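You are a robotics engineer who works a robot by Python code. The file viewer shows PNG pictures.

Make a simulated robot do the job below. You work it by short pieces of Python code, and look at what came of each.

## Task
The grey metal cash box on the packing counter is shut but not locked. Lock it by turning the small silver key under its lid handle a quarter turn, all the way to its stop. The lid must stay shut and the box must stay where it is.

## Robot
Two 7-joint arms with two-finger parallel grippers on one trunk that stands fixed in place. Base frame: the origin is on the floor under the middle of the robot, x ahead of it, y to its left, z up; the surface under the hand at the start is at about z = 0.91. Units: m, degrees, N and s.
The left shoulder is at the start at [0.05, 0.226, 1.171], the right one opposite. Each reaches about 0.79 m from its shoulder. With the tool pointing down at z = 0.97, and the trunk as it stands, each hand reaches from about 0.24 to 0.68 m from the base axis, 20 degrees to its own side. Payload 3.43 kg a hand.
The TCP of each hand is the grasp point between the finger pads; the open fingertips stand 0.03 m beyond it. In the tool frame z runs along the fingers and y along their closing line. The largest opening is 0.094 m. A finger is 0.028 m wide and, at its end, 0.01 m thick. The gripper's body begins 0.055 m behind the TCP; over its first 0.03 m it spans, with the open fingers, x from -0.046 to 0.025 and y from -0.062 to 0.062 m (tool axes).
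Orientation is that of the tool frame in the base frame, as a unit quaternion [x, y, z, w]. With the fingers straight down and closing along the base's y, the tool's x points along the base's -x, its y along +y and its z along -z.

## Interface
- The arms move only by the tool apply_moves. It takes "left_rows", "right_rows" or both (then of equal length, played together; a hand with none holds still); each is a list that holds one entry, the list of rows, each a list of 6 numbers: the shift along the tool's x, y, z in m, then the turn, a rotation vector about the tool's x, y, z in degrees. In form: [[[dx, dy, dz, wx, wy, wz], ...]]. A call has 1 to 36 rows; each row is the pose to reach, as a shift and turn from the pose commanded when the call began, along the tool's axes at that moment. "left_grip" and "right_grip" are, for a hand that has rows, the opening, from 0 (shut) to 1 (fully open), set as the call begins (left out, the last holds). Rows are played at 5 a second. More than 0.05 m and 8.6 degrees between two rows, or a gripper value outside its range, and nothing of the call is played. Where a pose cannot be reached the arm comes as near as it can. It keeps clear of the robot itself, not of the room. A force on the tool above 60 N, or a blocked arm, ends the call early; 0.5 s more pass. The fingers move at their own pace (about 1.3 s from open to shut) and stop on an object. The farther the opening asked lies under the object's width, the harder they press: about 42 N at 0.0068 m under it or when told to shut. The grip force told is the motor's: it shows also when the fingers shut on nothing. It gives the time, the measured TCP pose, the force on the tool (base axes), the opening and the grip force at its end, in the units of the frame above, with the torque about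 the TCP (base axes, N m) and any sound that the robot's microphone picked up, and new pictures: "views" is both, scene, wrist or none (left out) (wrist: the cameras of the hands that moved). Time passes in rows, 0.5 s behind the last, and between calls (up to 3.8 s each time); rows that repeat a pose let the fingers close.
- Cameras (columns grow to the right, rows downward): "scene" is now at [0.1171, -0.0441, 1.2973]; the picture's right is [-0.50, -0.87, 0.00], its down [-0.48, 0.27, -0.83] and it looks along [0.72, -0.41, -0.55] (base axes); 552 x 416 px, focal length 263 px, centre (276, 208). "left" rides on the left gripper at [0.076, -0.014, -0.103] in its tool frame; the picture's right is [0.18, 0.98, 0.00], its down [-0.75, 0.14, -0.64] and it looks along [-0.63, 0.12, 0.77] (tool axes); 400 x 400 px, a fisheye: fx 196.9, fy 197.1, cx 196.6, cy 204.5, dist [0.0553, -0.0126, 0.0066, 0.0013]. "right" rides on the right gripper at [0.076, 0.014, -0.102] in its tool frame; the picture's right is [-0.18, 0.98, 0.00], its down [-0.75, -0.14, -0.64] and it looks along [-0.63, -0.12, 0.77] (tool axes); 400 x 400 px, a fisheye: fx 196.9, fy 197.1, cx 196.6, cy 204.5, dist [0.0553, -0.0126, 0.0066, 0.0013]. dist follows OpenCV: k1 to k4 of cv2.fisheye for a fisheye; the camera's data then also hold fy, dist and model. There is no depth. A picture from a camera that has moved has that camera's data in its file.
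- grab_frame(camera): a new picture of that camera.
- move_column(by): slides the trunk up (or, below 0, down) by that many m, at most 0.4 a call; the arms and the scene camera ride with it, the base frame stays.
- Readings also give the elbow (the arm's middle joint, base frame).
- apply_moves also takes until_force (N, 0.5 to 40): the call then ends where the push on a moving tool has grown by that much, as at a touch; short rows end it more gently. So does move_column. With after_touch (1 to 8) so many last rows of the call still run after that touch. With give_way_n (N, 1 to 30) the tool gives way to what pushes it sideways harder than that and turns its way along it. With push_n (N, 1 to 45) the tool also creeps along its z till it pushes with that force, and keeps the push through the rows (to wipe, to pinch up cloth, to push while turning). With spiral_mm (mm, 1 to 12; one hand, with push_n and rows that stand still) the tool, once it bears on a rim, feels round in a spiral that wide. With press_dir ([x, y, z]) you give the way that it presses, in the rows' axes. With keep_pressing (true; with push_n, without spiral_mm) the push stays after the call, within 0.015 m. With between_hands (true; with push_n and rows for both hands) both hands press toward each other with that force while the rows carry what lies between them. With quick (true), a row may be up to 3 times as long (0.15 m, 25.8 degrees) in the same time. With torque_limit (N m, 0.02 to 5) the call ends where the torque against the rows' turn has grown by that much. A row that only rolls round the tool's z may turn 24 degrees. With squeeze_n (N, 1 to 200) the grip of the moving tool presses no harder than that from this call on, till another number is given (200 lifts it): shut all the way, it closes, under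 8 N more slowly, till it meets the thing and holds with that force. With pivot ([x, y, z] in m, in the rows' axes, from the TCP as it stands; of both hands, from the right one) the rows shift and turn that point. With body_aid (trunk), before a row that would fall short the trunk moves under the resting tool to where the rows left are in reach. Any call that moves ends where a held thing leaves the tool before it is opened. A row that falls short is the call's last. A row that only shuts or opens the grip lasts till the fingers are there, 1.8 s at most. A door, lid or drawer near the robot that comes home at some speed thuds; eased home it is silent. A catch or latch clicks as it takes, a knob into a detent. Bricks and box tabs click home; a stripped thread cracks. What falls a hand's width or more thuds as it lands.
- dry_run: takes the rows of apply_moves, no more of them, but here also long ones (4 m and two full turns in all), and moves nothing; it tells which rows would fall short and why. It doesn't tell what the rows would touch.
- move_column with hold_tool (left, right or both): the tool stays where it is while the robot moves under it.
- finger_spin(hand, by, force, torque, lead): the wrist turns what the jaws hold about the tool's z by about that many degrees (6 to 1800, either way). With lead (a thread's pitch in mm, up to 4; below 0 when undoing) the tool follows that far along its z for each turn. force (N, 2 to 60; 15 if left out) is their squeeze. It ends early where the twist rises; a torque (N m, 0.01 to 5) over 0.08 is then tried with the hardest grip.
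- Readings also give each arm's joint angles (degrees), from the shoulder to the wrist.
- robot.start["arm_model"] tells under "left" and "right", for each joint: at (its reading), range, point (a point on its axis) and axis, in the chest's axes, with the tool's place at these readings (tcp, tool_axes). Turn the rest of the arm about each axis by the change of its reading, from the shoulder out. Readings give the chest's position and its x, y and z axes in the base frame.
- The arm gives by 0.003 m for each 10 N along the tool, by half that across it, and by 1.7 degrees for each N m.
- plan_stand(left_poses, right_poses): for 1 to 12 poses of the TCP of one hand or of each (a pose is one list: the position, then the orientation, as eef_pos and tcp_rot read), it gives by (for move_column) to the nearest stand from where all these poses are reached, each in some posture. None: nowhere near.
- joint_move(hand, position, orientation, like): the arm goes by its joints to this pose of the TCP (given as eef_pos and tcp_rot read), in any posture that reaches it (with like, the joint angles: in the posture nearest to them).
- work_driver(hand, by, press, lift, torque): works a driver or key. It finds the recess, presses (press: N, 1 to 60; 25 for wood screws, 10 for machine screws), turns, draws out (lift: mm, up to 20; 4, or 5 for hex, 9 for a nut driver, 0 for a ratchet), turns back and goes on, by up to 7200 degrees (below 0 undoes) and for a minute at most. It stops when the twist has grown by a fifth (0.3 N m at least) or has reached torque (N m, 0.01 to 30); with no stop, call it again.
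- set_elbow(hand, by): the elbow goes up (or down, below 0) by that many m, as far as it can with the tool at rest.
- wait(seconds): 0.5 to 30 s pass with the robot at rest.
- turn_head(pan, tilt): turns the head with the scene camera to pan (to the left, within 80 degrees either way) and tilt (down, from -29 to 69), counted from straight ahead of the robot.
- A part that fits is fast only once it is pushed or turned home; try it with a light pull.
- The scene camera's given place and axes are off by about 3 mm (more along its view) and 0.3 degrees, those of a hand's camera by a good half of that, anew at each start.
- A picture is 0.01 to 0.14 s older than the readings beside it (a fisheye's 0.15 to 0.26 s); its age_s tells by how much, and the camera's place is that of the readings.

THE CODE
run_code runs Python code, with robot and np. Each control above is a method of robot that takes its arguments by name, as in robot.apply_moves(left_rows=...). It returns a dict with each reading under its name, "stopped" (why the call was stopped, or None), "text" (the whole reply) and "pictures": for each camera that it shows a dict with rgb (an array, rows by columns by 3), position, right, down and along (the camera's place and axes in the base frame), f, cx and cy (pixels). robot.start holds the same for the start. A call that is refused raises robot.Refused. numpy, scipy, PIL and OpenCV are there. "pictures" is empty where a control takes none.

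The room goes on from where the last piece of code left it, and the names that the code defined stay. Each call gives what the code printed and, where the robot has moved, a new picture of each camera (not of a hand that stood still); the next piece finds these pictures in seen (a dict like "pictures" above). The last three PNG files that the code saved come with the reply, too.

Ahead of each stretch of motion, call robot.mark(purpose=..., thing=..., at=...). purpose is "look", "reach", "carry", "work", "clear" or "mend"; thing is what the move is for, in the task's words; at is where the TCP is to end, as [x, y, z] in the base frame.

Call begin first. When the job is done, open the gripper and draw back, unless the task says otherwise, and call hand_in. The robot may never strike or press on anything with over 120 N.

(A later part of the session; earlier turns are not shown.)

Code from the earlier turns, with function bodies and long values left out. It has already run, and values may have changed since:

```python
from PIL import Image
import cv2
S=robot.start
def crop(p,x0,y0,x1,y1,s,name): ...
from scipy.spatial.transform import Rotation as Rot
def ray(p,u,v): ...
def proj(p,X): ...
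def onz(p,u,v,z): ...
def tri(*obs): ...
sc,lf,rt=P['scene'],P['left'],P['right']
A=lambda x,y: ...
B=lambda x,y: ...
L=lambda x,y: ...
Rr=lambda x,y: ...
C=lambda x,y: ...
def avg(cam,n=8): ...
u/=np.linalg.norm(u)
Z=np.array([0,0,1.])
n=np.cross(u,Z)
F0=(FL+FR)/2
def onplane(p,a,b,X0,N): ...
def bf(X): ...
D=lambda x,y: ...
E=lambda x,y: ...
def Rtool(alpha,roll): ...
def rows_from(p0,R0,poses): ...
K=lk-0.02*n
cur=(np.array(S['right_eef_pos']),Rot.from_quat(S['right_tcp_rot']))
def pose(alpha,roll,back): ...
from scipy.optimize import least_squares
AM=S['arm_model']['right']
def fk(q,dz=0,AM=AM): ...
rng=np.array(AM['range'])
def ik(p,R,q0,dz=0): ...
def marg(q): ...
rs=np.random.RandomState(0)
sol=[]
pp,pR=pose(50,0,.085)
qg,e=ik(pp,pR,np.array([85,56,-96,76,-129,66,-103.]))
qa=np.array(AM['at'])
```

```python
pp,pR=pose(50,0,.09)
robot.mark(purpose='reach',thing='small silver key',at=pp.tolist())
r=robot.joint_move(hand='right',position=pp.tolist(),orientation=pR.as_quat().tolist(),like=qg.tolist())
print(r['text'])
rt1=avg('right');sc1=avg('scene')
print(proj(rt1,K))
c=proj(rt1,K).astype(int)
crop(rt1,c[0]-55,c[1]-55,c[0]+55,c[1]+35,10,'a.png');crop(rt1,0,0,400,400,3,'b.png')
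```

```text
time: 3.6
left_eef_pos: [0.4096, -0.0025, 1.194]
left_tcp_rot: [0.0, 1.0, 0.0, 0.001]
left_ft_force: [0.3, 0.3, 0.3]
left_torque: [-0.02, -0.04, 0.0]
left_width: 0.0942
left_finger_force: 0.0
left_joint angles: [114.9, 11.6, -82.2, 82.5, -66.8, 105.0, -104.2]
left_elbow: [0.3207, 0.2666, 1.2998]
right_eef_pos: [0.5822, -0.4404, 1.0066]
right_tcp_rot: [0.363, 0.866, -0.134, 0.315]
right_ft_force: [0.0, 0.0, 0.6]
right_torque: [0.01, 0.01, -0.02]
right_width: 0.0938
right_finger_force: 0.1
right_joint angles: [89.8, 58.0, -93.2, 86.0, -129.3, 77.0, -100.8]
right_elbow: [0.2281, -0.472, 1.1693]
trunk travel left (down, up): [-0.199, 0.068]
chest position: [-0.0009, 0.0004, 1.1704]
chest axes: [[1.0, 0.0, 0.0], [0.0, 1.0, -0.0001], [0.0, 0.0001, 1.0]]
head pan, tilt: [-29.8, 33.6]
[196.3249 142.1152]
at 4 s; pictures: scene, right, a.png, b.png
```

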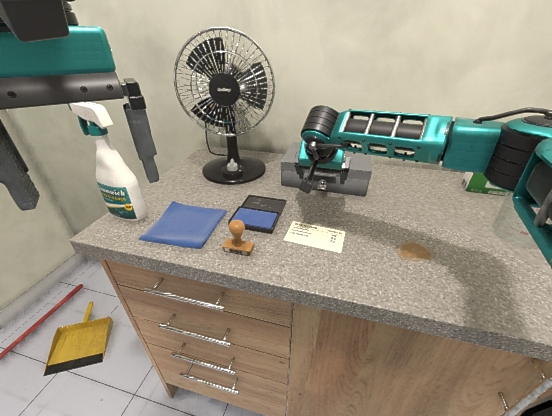

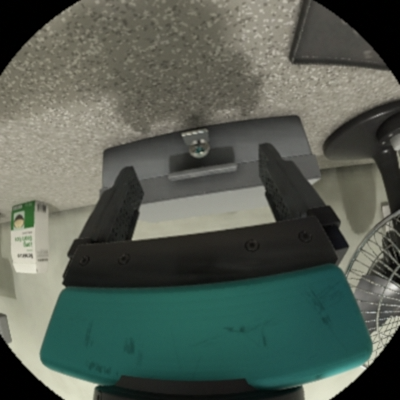

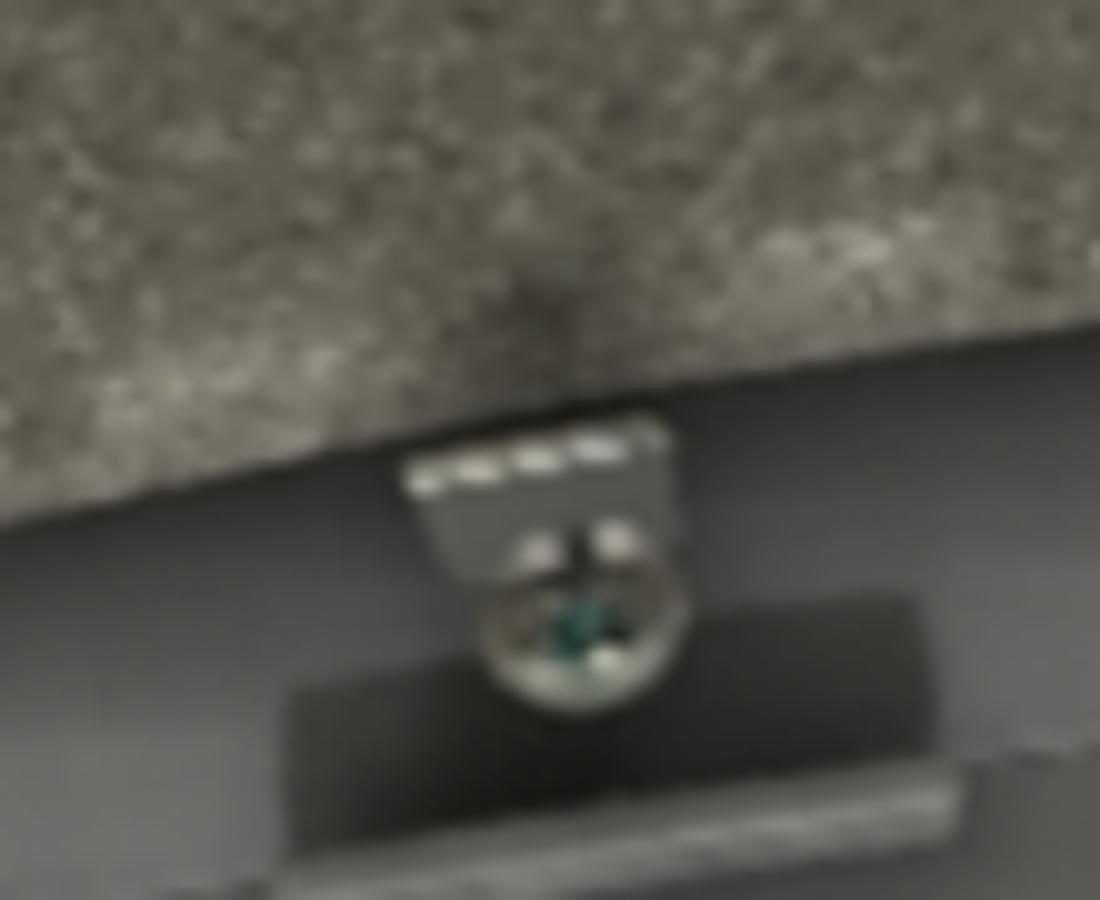

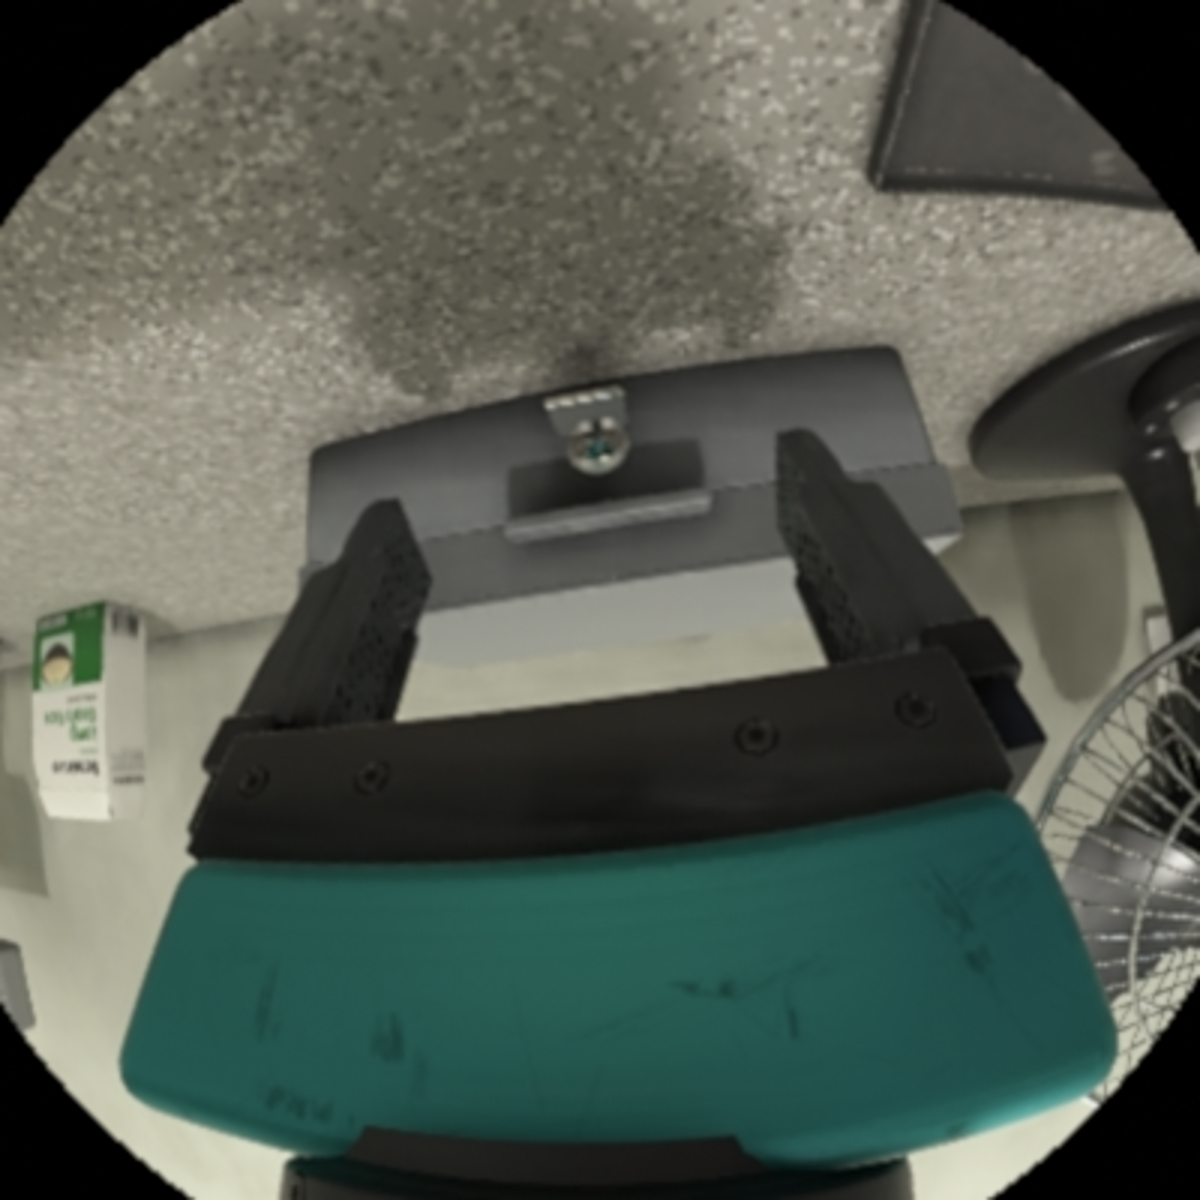

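```python
G=lambda x,y:(rt1,c[0]-55+x/10-.5,c[1]-55+y/10-.5)
H=lambda x,y:(rt1,x/3-.5,y/3-.5)
def T(name,*o):
    for h in (0,.5):
        X,e=tri(*[(p,a+h,b+h) for p,a,b in o]);print(name,h,bf(X),e)
print('cam',bf(rt1['position']))
T('FLB',A(131,442),B(358,500),H(897,346))
T('FRB',A(806,533),H(311,452))
T('FLT',A(130,254),B(250,636),H(963,533))
T('bowL',D(330,528),E(325,315),G(668,428))
T('bowR',D(522,553),E(205,200),G(402,478))
T('lock',D(460,425),E(215,385),G(585,612))
T('handleL',D(220,230),E(270,650),H(712,500))
T('handleR',D(718,300),H(505,533))
T('pad',C(468,104),B(368,320),H(872,188))
for h in (0,.5):
  for q in [(897,346),(311,452),(600,383)]:
    p,a,b=H(*q);print(h,'bottom',bf(onz(p,a+h,b+h,.9095)))
# rectified view of the front
def rect(p,org,ex,ey,W,Hh,res,name=None,h=0.5):
    xs=(np.arange(W)-W/2)*res;ys=(np.arange(Hh)-Hh/2)*res
    X=org+xs[None,:,None]*ex+ys[:,None,None]*ey-p['position']
    x,y,z=X@p['right'],X@p['down'],X@p['along']
    if p.get('model')=='fisheye':
        r=np.hypot(x,y);t=np.arctan2(r,z);k=p['dist'];td=t*(1+k[0]*t**2+k[1]*t**4+k[2]*t**6+k[3]*t**8)
        mx=p['cx']+p['f']*td*x/r;my=p['cy']+p['fy']*td*y/r
    else: mx=p['cx']+p['f']*x/z;my=p['cy']+p['f']*y/z
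    im=cv2.remap(p['rgb'],(mx-h).astype('f4'),(my-h).astype('f4'),cv2.INTER_CUBIC)
    if name: Image.fromarray(im).save(name)
    return im
rect(rt1,np.r_[F0[:2],.95],-u,-Z,1400,600,.0002,'a.png')
crop(sc1,270,95,390,215,8,'b.png')
```

```text
cam [0.0143 0.206  1.0351]
FLB 0 [0.1214 0.0111 0.9153] [0.0007, 0.0042, 0.0045]
FLB 0.5 [0.1227 0.0076 0.9129] [0.0015, 0.0043, 0.004]
FRB 0 [-0.1244  0.0043  0.9104] [0.0014, 0.0014]
FRB 0.5 [-0.1265  0.0004  0.9078] [0.0005, 0.0005]
FLT 0 [0.1218 0.0146 0.993 ] [0.0007, 0.0039, 0.0041]
FLT 0.5 [0.1224 0.0134 0.9923] [0.0015, 0.0036, 0.0036]
bowL 0 [0.0116 0.053  0.9444] [0.0002, 0.0029, 0.0028]
bowL 0.5 [0.0115 0.042  0.9374] [0.0007, 0.0026, 0.0024]
bowR 0 [-0.0141  0.0427  0.9383] [0.0003, 0.0025, 0.0028]
bowR 0.5 [-0.0151  0.0319  0.9314] [0.0002, 0.002, 0.0018]
lock 0 [-0.001   0.009   0.9383] [0.0009, 0.0016, 0.0023]
lock 0.5 [-0.0014 -0.0018  0.9321] [0.0005, 0.001, 0.0015]
handleL 0 [0.0344 0.0194 0.97  ] [0.0005, 0.0021, 0.0026]
handleL 0.5 [0.0348 0.0139 0.9672] [0.0016, 0.0015, 0.0023]
handleR 0 [-0.0351  0.0179  0.968 ] [0.0003, 0.0003]
handleR 0.5 [-0.0361  0.0145  0.9662] [0.0009, 0.0009]
pad 0 [0.083  0.1021 0.9235] [0.0009, 0.0022, 0.0028]
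pad 0.5 [0.084  0.0992 0.9208] [0.0021, 0.0029, 0.0026]
0 bottom [0.1231 0.0105 0.9095]
0 bottom [-0.1239  0.0055  0.9095]
0 bottom [0.0039 0.0085 0.9095]
0.5 bottom [0.1241 0.0093 0.9095]
0.5 bottom [-0.1241  0.004   0.9095]
0.5 bottom [0.0043 0.0072 0.9095]
at 4 s; pictures: a.png, b.png
```

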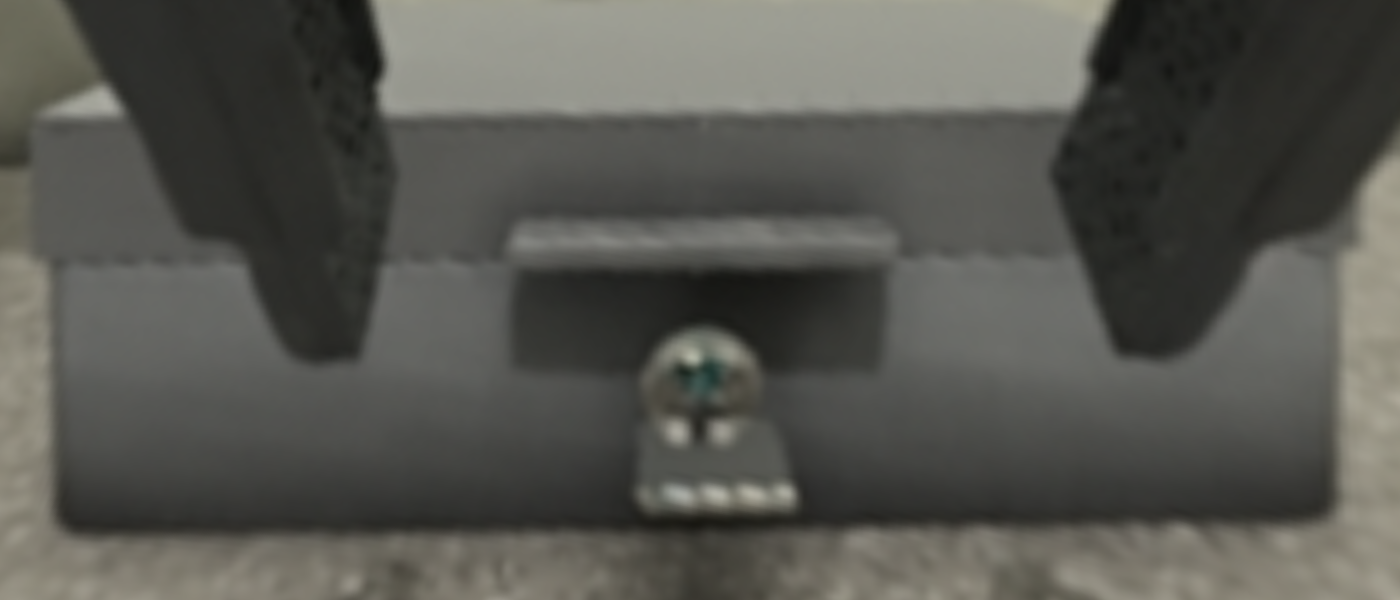

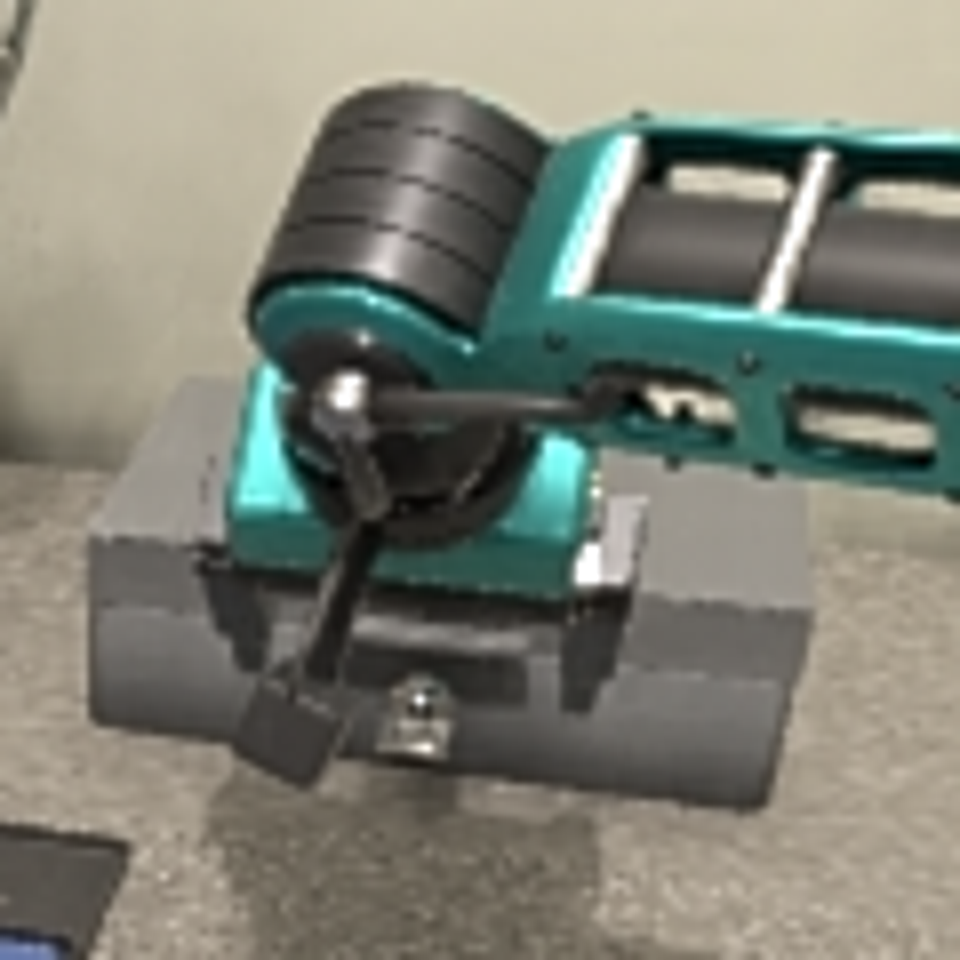

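```python
cur=(pp,pR)
def tool_cam(p,pos,R):
    q=dict(p);q['position']=R.inv().apply(p['position']-pos)
    for k in ('right','down','along'): q[k]=R.inv().apply(p[k])
    return q
mp=lambda r:(np.array(r['right_eef_pos']),Rot.from_quat(r['right_tcp_rot']))
m1=mp(r)
tc=tool_cam(rt1,*m1);print(tc['position'])
for q,y in [((398,500),-.047),((431,580),-.047),((779,434),.047),((778,524),.047)]:
    print(onplane(tc,q[0]/3,q[1]/3,np.array([0,y,0]),np.array([0,1.,0])),onplane(tc,q[0]/3,q[1]/3,np.array([0,0,.03]),np.array([0,0,1.])))
def W(a,o,z): X=F0+u*a-n*o;X[2]=z;return X
K=W(0,.031,.937)
ps=[pose(55,0,.05),pose(55,0,.03)]+[pose(55,r_,.03) for r_ in (15,30,46,30,15,0,-15,-30,-46,-30,-15,0,8)]
print(robot.dry_run(right_rows=rows_from(*cur,ps))['text'])
crop(rt1,90,125,310,255,6,'a.png')
```

```text
[ 0.0769  0.0143 -0.1019]
[ 0.0163 -0.047   0.0278] [ 0.0153 -0.048   0.03  ]
[-0.0096 -0.047   0.0276] [-0.0112 -0.0481  0.03  ]
[0.0201 0.047  0.0205] [0.0157 0.0495 0.03  ]
[-0.0054  0.047   0.0225] [-0.0103  0.049   0.03  ]
every row is in reach
at 4 s; pictures: scene, a.png
```

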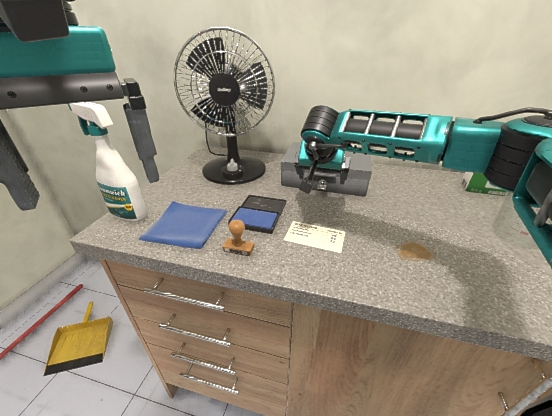

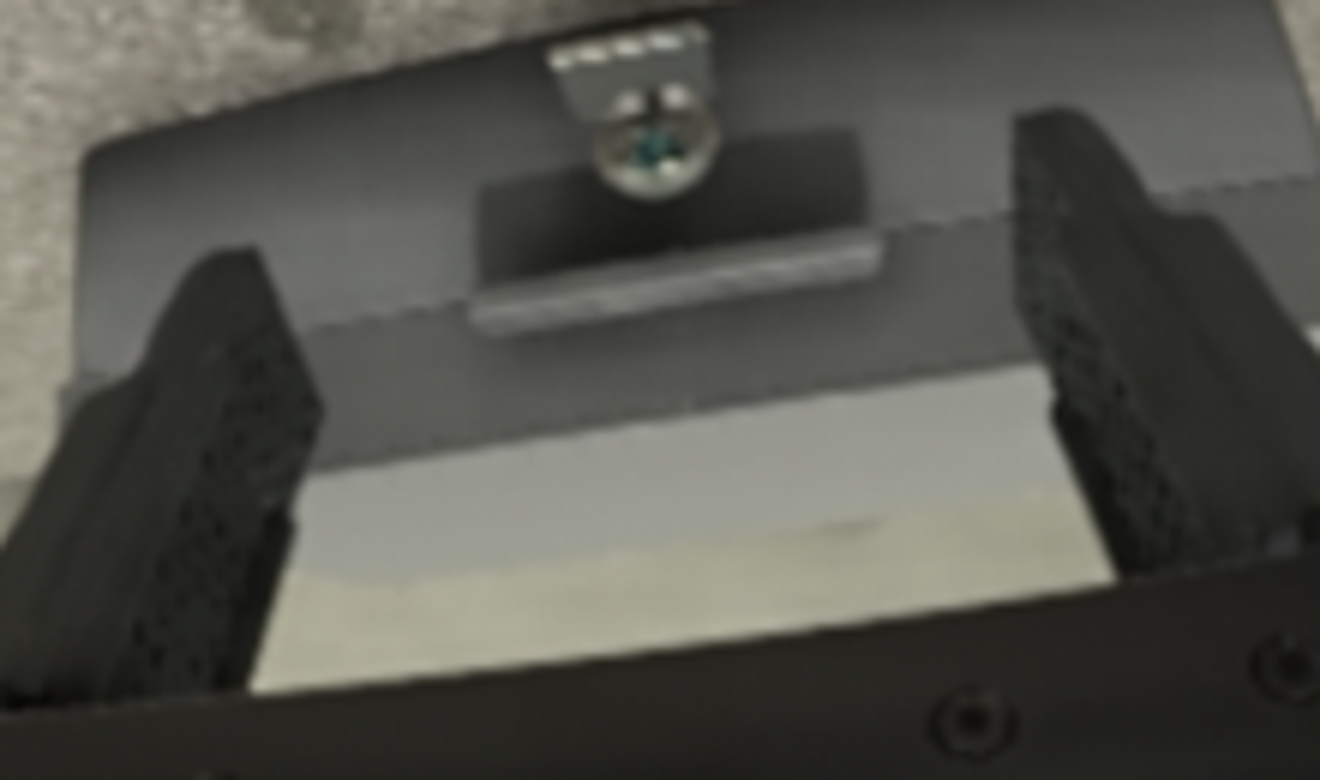

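```python
def lerp(a,b,N,ease=True):
    out=[]
    for i in range(1,N+1):
        s=i/N
        if ease: s=s*s*(3-2*s)
        out.append((a[0]+(b[0]-a[0])*s,a[1]*Rot.from_rotvec((a[1].inv()*b[1]).as_rotvec()*s)))
    return out
def show(r):
    p,R=mp(r)
    print('stop',r['stopped'],'| tip',bf(p+R.apply([0,0,.03])),'F',r['right_ft_force'],'T',r['right_torque'],'w',r['right_width'],'grip',r['right_finger_force'],r['right_joint angles'])
    for l in r['text'].split('\n'):
        if not l.startswith(('left_','right_','chest','trunk','head')): print('  ',l)
def go(poses,**kw):
    global cur
    r=robot.apply_moves(right_rows=rows_from(*cur,poses),**kw)
    cur=poses[-1] if not r['stopped'] else mp(r)
    show(r);return r
tg=pose(55,0,.048)
robot.mark(purpose='reach',thing='small silver key',at=tg[0].tolist())
r=go(lerp(cur,tg,6),right_grip=0.40)
m2=mp(r);rt2=avg('right');sc2=avg('scene')
print(cur[0],m2[0],(cur[1].inv()*m2[1]).as_rotvec(degrees=True),bf(rt2['position']))
crop(rt2,140,110,270,230,9,'a.png');crop(rt2,0,0,400,400,3,'b.png')
rect(rt2,np.r_[F0[:2],.95],-u,-Z,1400,600,.0002,'c.png');
```

```text
stop None | tip [0.0004 0.0415 0.9516] F [0.3, -0.6, 0.2] T [0.0, -0.01, 0.02] w 0.0373 grip 0.1 [87.0, 54.6, -92.6, 75.2, -124.0, 72.3, -106.9]
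   time: 5.1
   right joints allow a turn about the tool's z of: [300.0, -70.0]
[ 0.5985 -0.4568  0.9763] [ 0.5988 -0.4563  0.9762] [ 0.2157  0.0774 -0.0903] [0.0153 0.181  1.015 ]
at 5 s; pictures: scene, right, a.png, b.png, c.png
```

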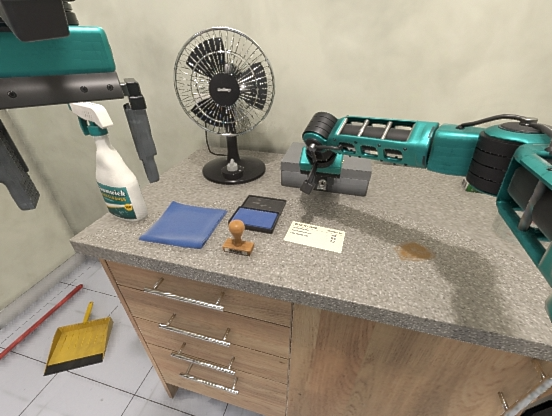

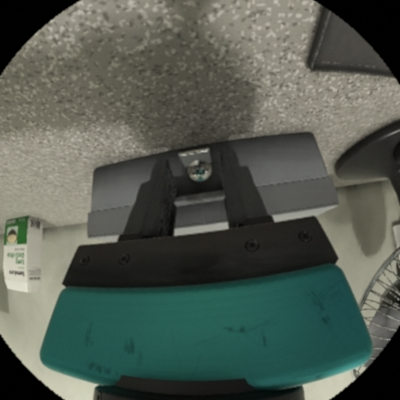

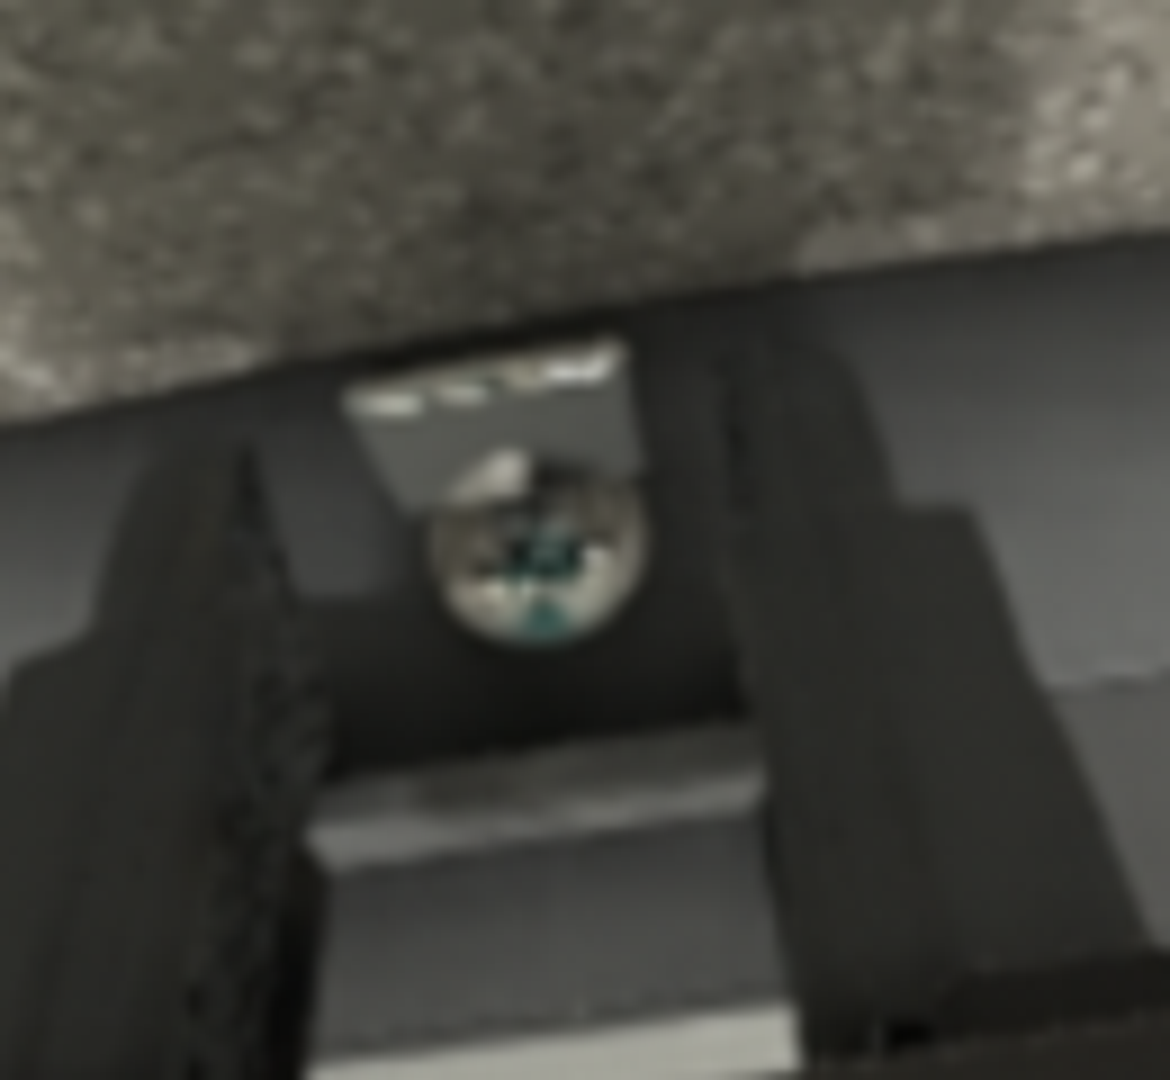

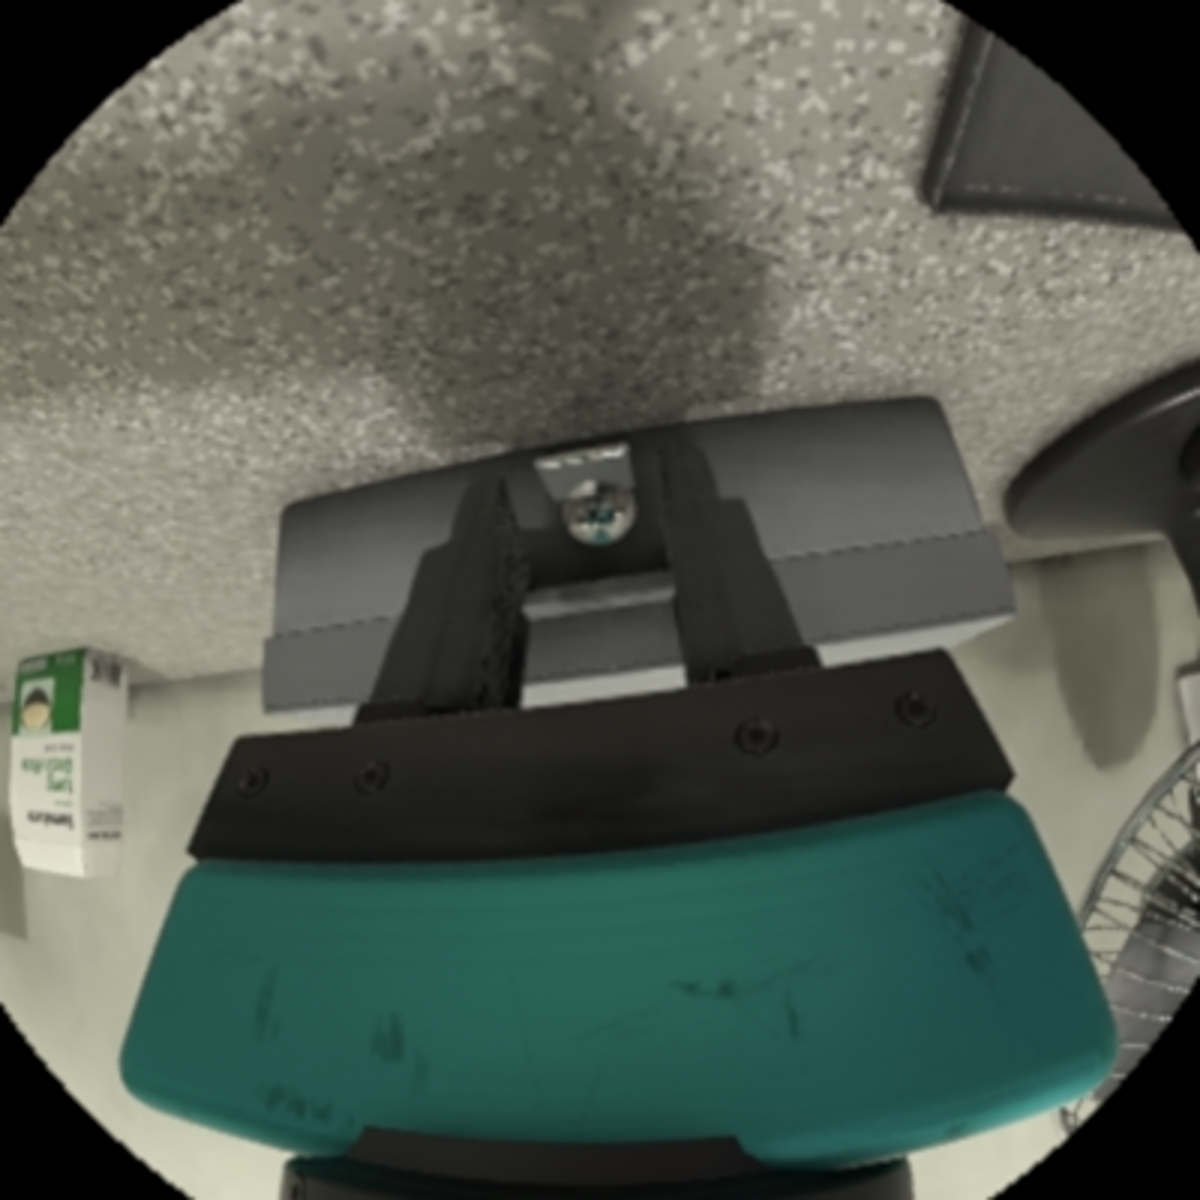

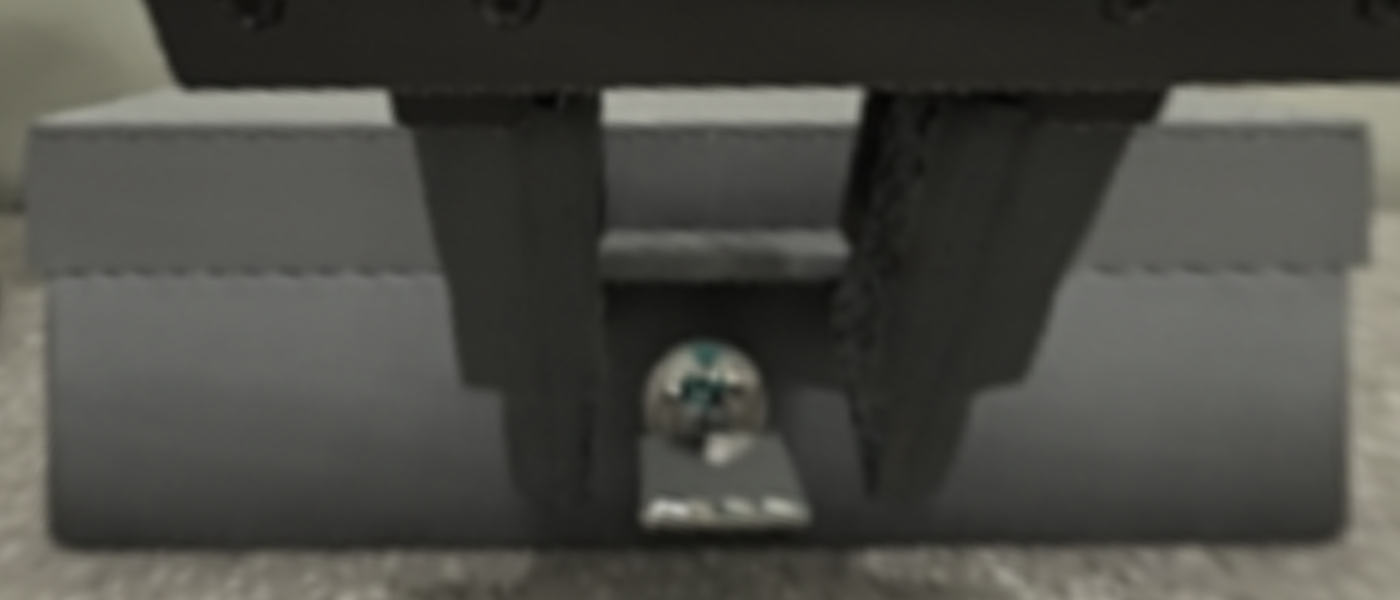

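```python
for nm,p,m in (('1',rt1,m1),('2',rt2,m2),('seen',seen['right'],m2),('0',rt,mp(S))):
    t=tool_cam(p,*m);print(nm,t['position'],t['along'],t['right'],p['age_s'])
def gray(im):
    g=cv2.cvtColor(im,cv2.COLOR_RGB2GRAY).astype('f4');return g/(cv2.GaussianBlur(g,(0,0),12)+5)
res=.0005;org=W(0,.10,.9095)
i1=rect(rt1,org,-u,-n,800,400,res);i2=rect(rt2,org,-u,-n,800,400,res)
g1,g2=gray(i1),gray(i2)
M=[]
def sub(c,x,y):
    f=lambda a,b,d:0.5*(a-d)/(a-2*b+d)
    return x+f(c[y,x-1],c[y,x],c[y,x+1]),y+f(c[y-1,x],c[y,x],c[y+1,x])
for y in range(50,360,25):
    for x in range(50,760,30):
        X1=org-u*(x-400)*res-n*(y-200)*res
        b=bf(X1)
        if b[0]>.07 and b[1]>.075: continue
        cc=cv2.matchTemplate(g2[y-40:y+41,x-40:x+41],g1[y-20:y+21,x-20:x+21],cv2.TM_CCOEFF_NORMED)
        _,mx,_,l=cv2.minMaxLoc(cc)
        if mx>.7 and 0<l[0]<40 and 0<l[1]<40 and i1[y-20:y+21,x-20:x+21].min()>15 and i2[y-25:y+26,x-25:x+26].min()>15:
            sx,sy=sub(cc,*l);X2=X1-u*(sx-20)*res-n*(sy-20)*res
            M.append((proj(rt1,X1),proj(rt2,X2),b,bf(X2)-b))
print(len(M))
for m in M[::12]: print(m[2][:2],m[3][:2])
Image.fromarray(np.vstack([i1,i2])).save('a.png')
crop(sc2,290,150,350,205,16,'b.png')
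lf2=avg('left');crop(lf2,0,130,60,220,12,'c.png')
```

```text
1 [ 0.0769  0.0143 -0.1019] [-0.6309 -0.1183  0.7667] [-0.184   0.9829  0.0001] 0.225
2 [ 0.0781  0.0145 -0.1019] [-0.6317 -0.1201  0.7659] [-0.1856  0.9826  0.001 ] 0.209
seen [ 0.0781  0.0145 -0.1019] [-0.6317 -0.1201  0.7659] [-0.1856  0.9826  0.001 ] 0.209
0 [ 0.0763  0.014  -0.1011] [-0.6314 -0.1186  0.7664] [-0.1832  0.983   0.0012] 0.23
160
[0.175 0.025] [-0.0031  0.004 ]
[-0.11   0.025] [0.0038 0.0062]
[0.04   0.0375] [-0.0006  0.0046]
[0.175 0.05 ] [-0.0028  0.0033]
[-0.035  0.05 ] [0.0012 0.0046]
[0.13   0.0625] [-0.002   0.0032]
[-0.08    0.0625] [0.0024 0.0046]
[0.055 0.075] [-0.0009  0.0033]
[-0.125  0.075] [0.0039 0.0044]
[-0.05    0.0875] [0.0014 0.0035]
[0.01 0.1 ] [0.     0.0029]
[0.04   0.1125] [-0.0005  0.0025]
[0.055 0.125] [-0.0006  0.0019]
[-0.035   0.1375] [0.0009 0.002 ]
at 5 s; pictures: a.png, b.png, c.png
```

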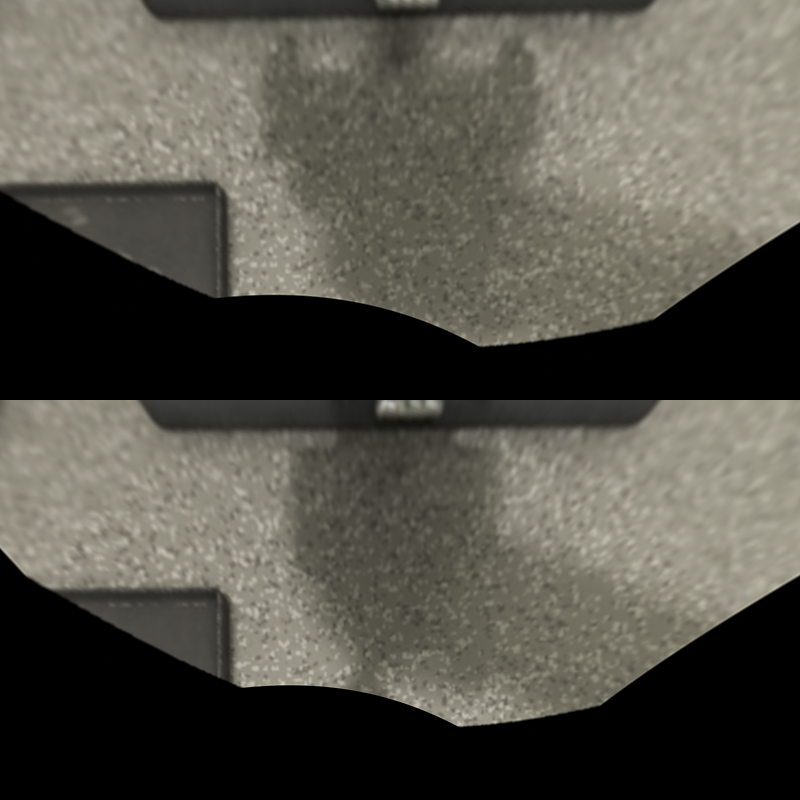

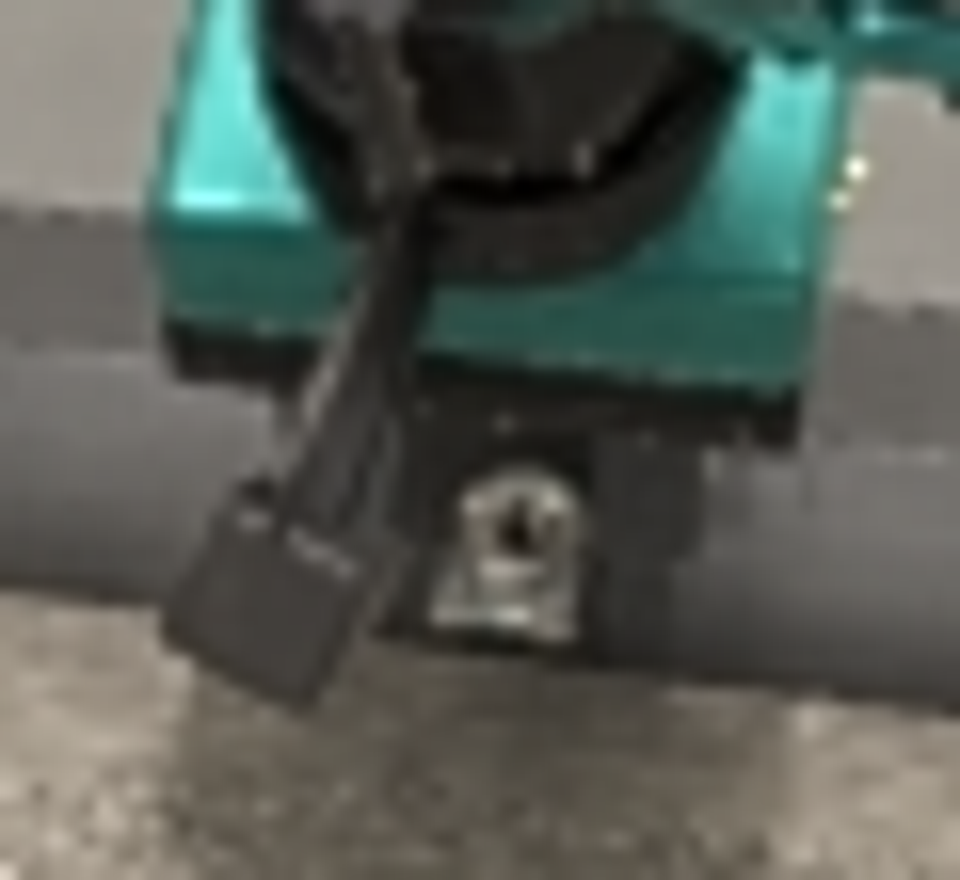

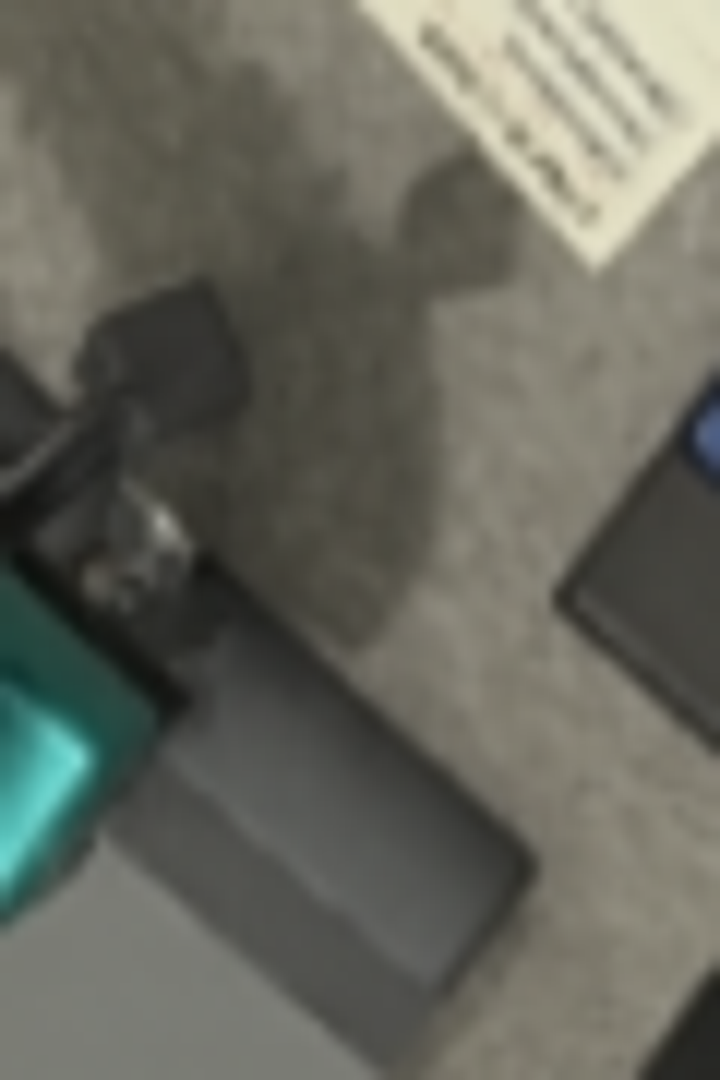

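```python
g=robot.grab_frame(camera='right');print(g.keys());print(g['text'])
def adj(p,x):
    q=dict(p);q['position']=p['position']+x[:3];R=Rot.from_rotvec(x[3:6])
    for k in ('right','down','along'): q[k]=R.apply(p[k])
    return q
def f(x):
    b=adj(rt2,x)
    return np.concatenate([proj(b,onz(rt1,*m[0],.9095))-m[1] for m in M])
s=least_squares(f,np.zeros(6),loss='soft_l1',f_scale=.2,x_scale=.001)
print('dpos u,out,z',s.x[:3]@u,-s.x[:3]@n,s.x[2],'rot',np.degrees([s.x[3:]@u,s.x[3:]@n,s.x[5]]),'rms',np.std(s.fun))
rt2a=adj(rt2,s.x)
J=lambda x,y:(rt2a,x/3,y/3);Hh=lambda x,y:(rt1,x/3,y/3)
for nm,a,b in [('FLB',(897,346),(937,395)),('FRB',(311,452),(282,506)),('FLT',(963,533),(1016,610)),('lidL',(945,463),(994,526)),('lidR',(300,567),(263,640))]:
    X,e=tri(Hh(*a),J(*b));print(nm,bf(X),e)
```

```text
dict_keys(['stopped', 'text', 'taken', 'pictures'])
taken
dpos u,out,z 0.000519288683377088 -0.0002467904924252152 0.0012986069432300328 rot [-0.5586 -0.28    0.0484] rms 0.07212326164138935
FLB [0.1273 0.0039 0.9057] [0.0002, 0.0002]
FRB [-0.1218  0.0076  0.9112] [0.0005, 0.0005]
FLT [0.1285 0.0086 0.9881] [0.0003, 0.0003]
lidL [0.133  0.0018 0.9578] [0.0007, 0.0007]
lidR [-0.1177  0.019   0.9669] [0.0, 0.0]
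at 5 s; pictures: none, as the robot has not moved
```

```python
r=robot.wait(seconds=0.5);show(r);m3=mp(r)
rt3=avg('right');t=tool_cam(rt3,*m3);print(t['position'],t['along'],bf(rt3['position']),(cur[1].inv()*m3[1]).as_rotvec(degrees=True))
print(cv2.phaseCorrelate(gray(rt2['rgb'])[20:130,100:300].copy(),gray(rt3['rgb'])[20:130,100:300].copy()))
p,R,_=fk(r['right_joint angles']);print(p-m3[0],(m3[1].inv()*R).as_rotvec(degrees=True))
im=rect(rt3,W(0,.005,.95),-u,-Z,1400,600,.0002)
Image.fromarray((255*(im/255.)**.6).astype('u1')).save('a.png')
```

```text
stop None | tip [0.0004 0.0415 0.9516] F [-0.5, 0.7, 0.1] T [-0.04, -0.01, 0.03] w 0.0373 grip 0.0 [87.0, 54.6, -92.6, 75.2, -124.0, 72.3, -106.8]
   time: 5.6
[ 0.0782  0.0145 -0.1019] [-0.632  -0.1204  0.7655] [0.0153 0.1811 1.0149] [ 0.2157  0.0774 -0.0903]
((-0.7486130988291677, 0.7554269570749241), 0.954996166865031)
[0.0003 0.0007 0.0009] [-0.0187 -0.175   0.1202]
at 6 s; pictures: scene, a.png
```

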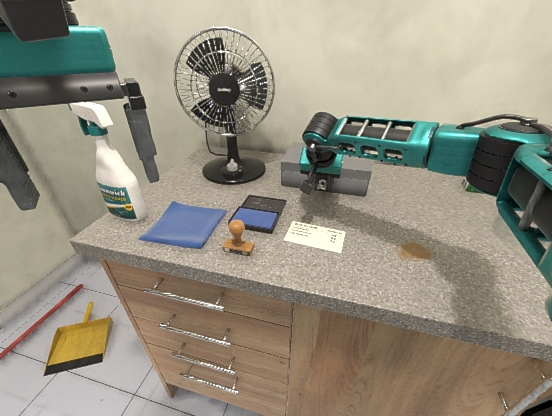

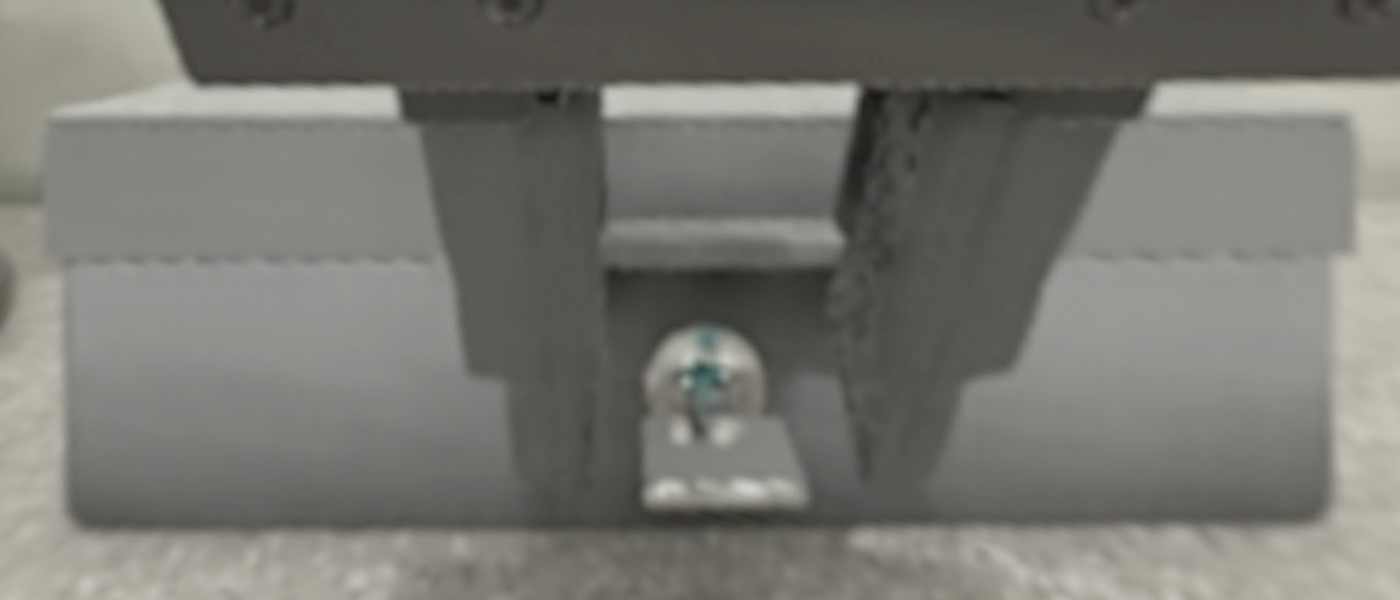

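```python
K=W(0,.030,.9365)
tg=pose(55,0,.03)
robot.mark(purpose='reach',thing='small silver key',at=tg[0].tolist())
r=go(lerp(cur,tg,4),until_force=6)
if not r['stopped']:
    r=go([cur]*3,right_grip=0,squeeze_n=18)
def view(name='a.png'):
    p=avg('right',5)
    im=rect(p,W(0,.005,.95),-u,-Z,1400,600,.0002)
    Image.fromarray((255*(im/255.)**.6).astype('u1')).save(name);return p
def keyload(r):
    p,R=mp(r);F=np.array(r['right_ft_force']);Tq=np.array(r['right_torque'])+np.cross(p-K,F)
    print('F u,out,z',round(F@u,1),round(-F@n,1),F[2],' torque about key (cw+)',round(Tq@n,3),'roll',round((R*Rtool(55,0).inv()).as_rotvec(degrees=True)@n,1))
keyload(r);rt4=view()
```

```text
stop None | tip [0.0009 0.0302 0.9371] F [0.1, 0.0, -1.1] T [0.02, 0.04, 0.01] w 0.0373 grip 0.0 [85.3, 53.2, -92.9, 71.1, -124.0, 69.4, -108.2]
   time: 6.8
   right joints allow a turn about the tool's z of: [300.0, -70.0]
stop None | tip [0.0006 0.0302 0.937 ] F [-1.1, 0.4, 0.2] T [-0.03, -0.01, 0.18] w 0.0238 grip 16.5 [85.3, 53.6, -92.7, 71.4, -123.7, 69.0, -108.5]
   time: 8.4
   right joints allow a turn about the tool's z of: [300.0, -70.0]
F u,out,z -0.5 1.1 0.2  torque about key (cw+) -0.001 roll 0.1
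at 8 s; pictures: scene, right, a.png
```

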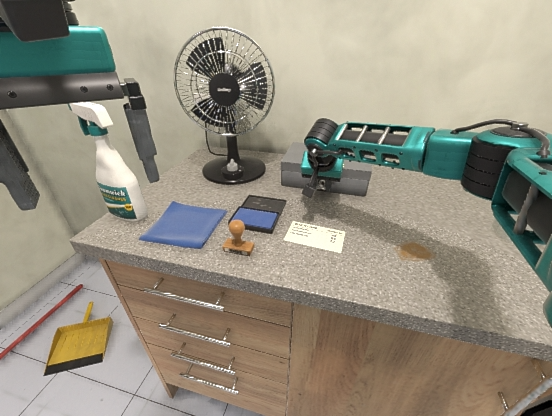

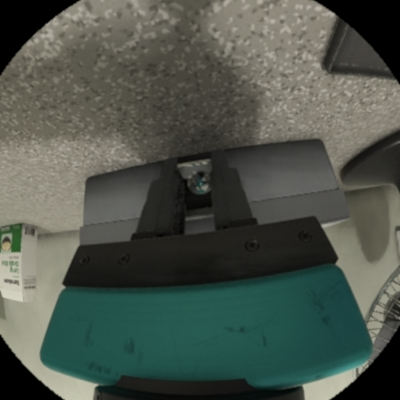

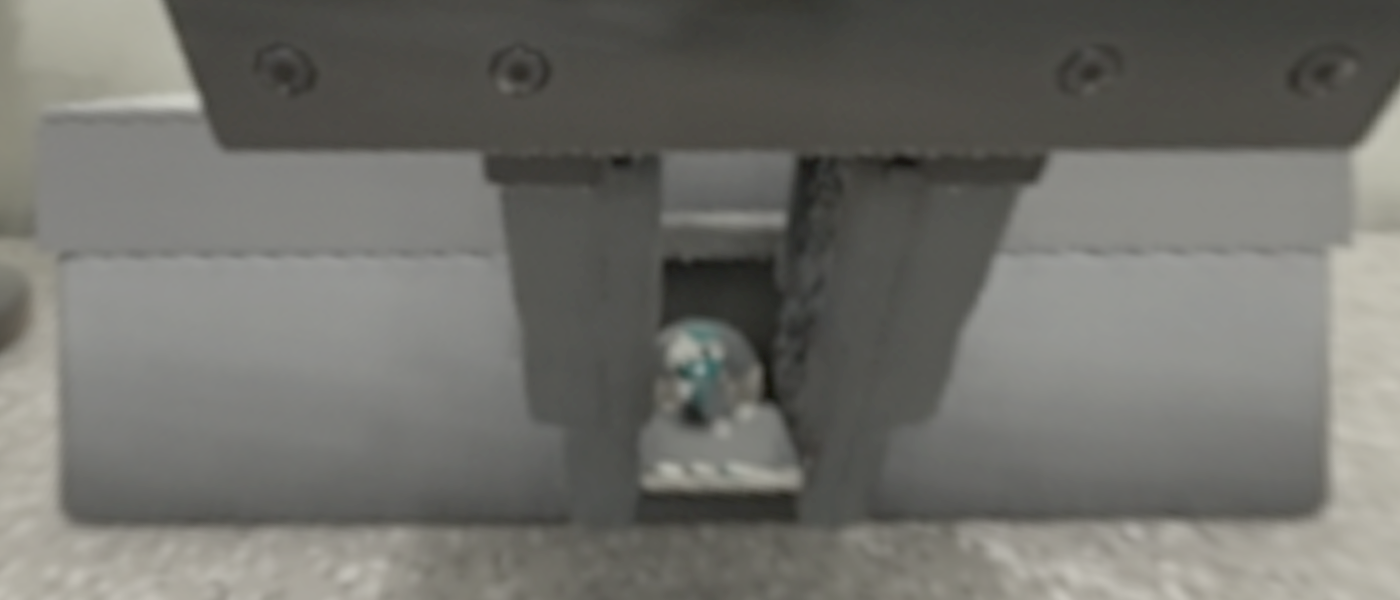

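```python
ps=[pose(55,a,.03) for a in (1.5,3,4.5,6,8,10,10)]
robot.mark(purpose='work',thing='small silver key',at=ps[-1][0].tolist())
r=go(ps,torque_limit=0.3);keyload(r);rt5=view()
```

```text
stop None | tip [0.0001 0.0302 0.9355] F [2.1, 2.2, -0.3] T [-0.08, 0.08, 0.12] w 0.0238 grip 15.8 [83.1, 58.7, -90.2, 75.6, -122.3, 61.2, -105.2]
   time: 10.7
   right joints allow a turn about the tool's z of: [290.0, -70.0]
F u,out,z 3.0 0.1 -0.3  torque about key (cw+) -0.183 roll 9.6
at 11 s; pictures: scene, right, a.png
```

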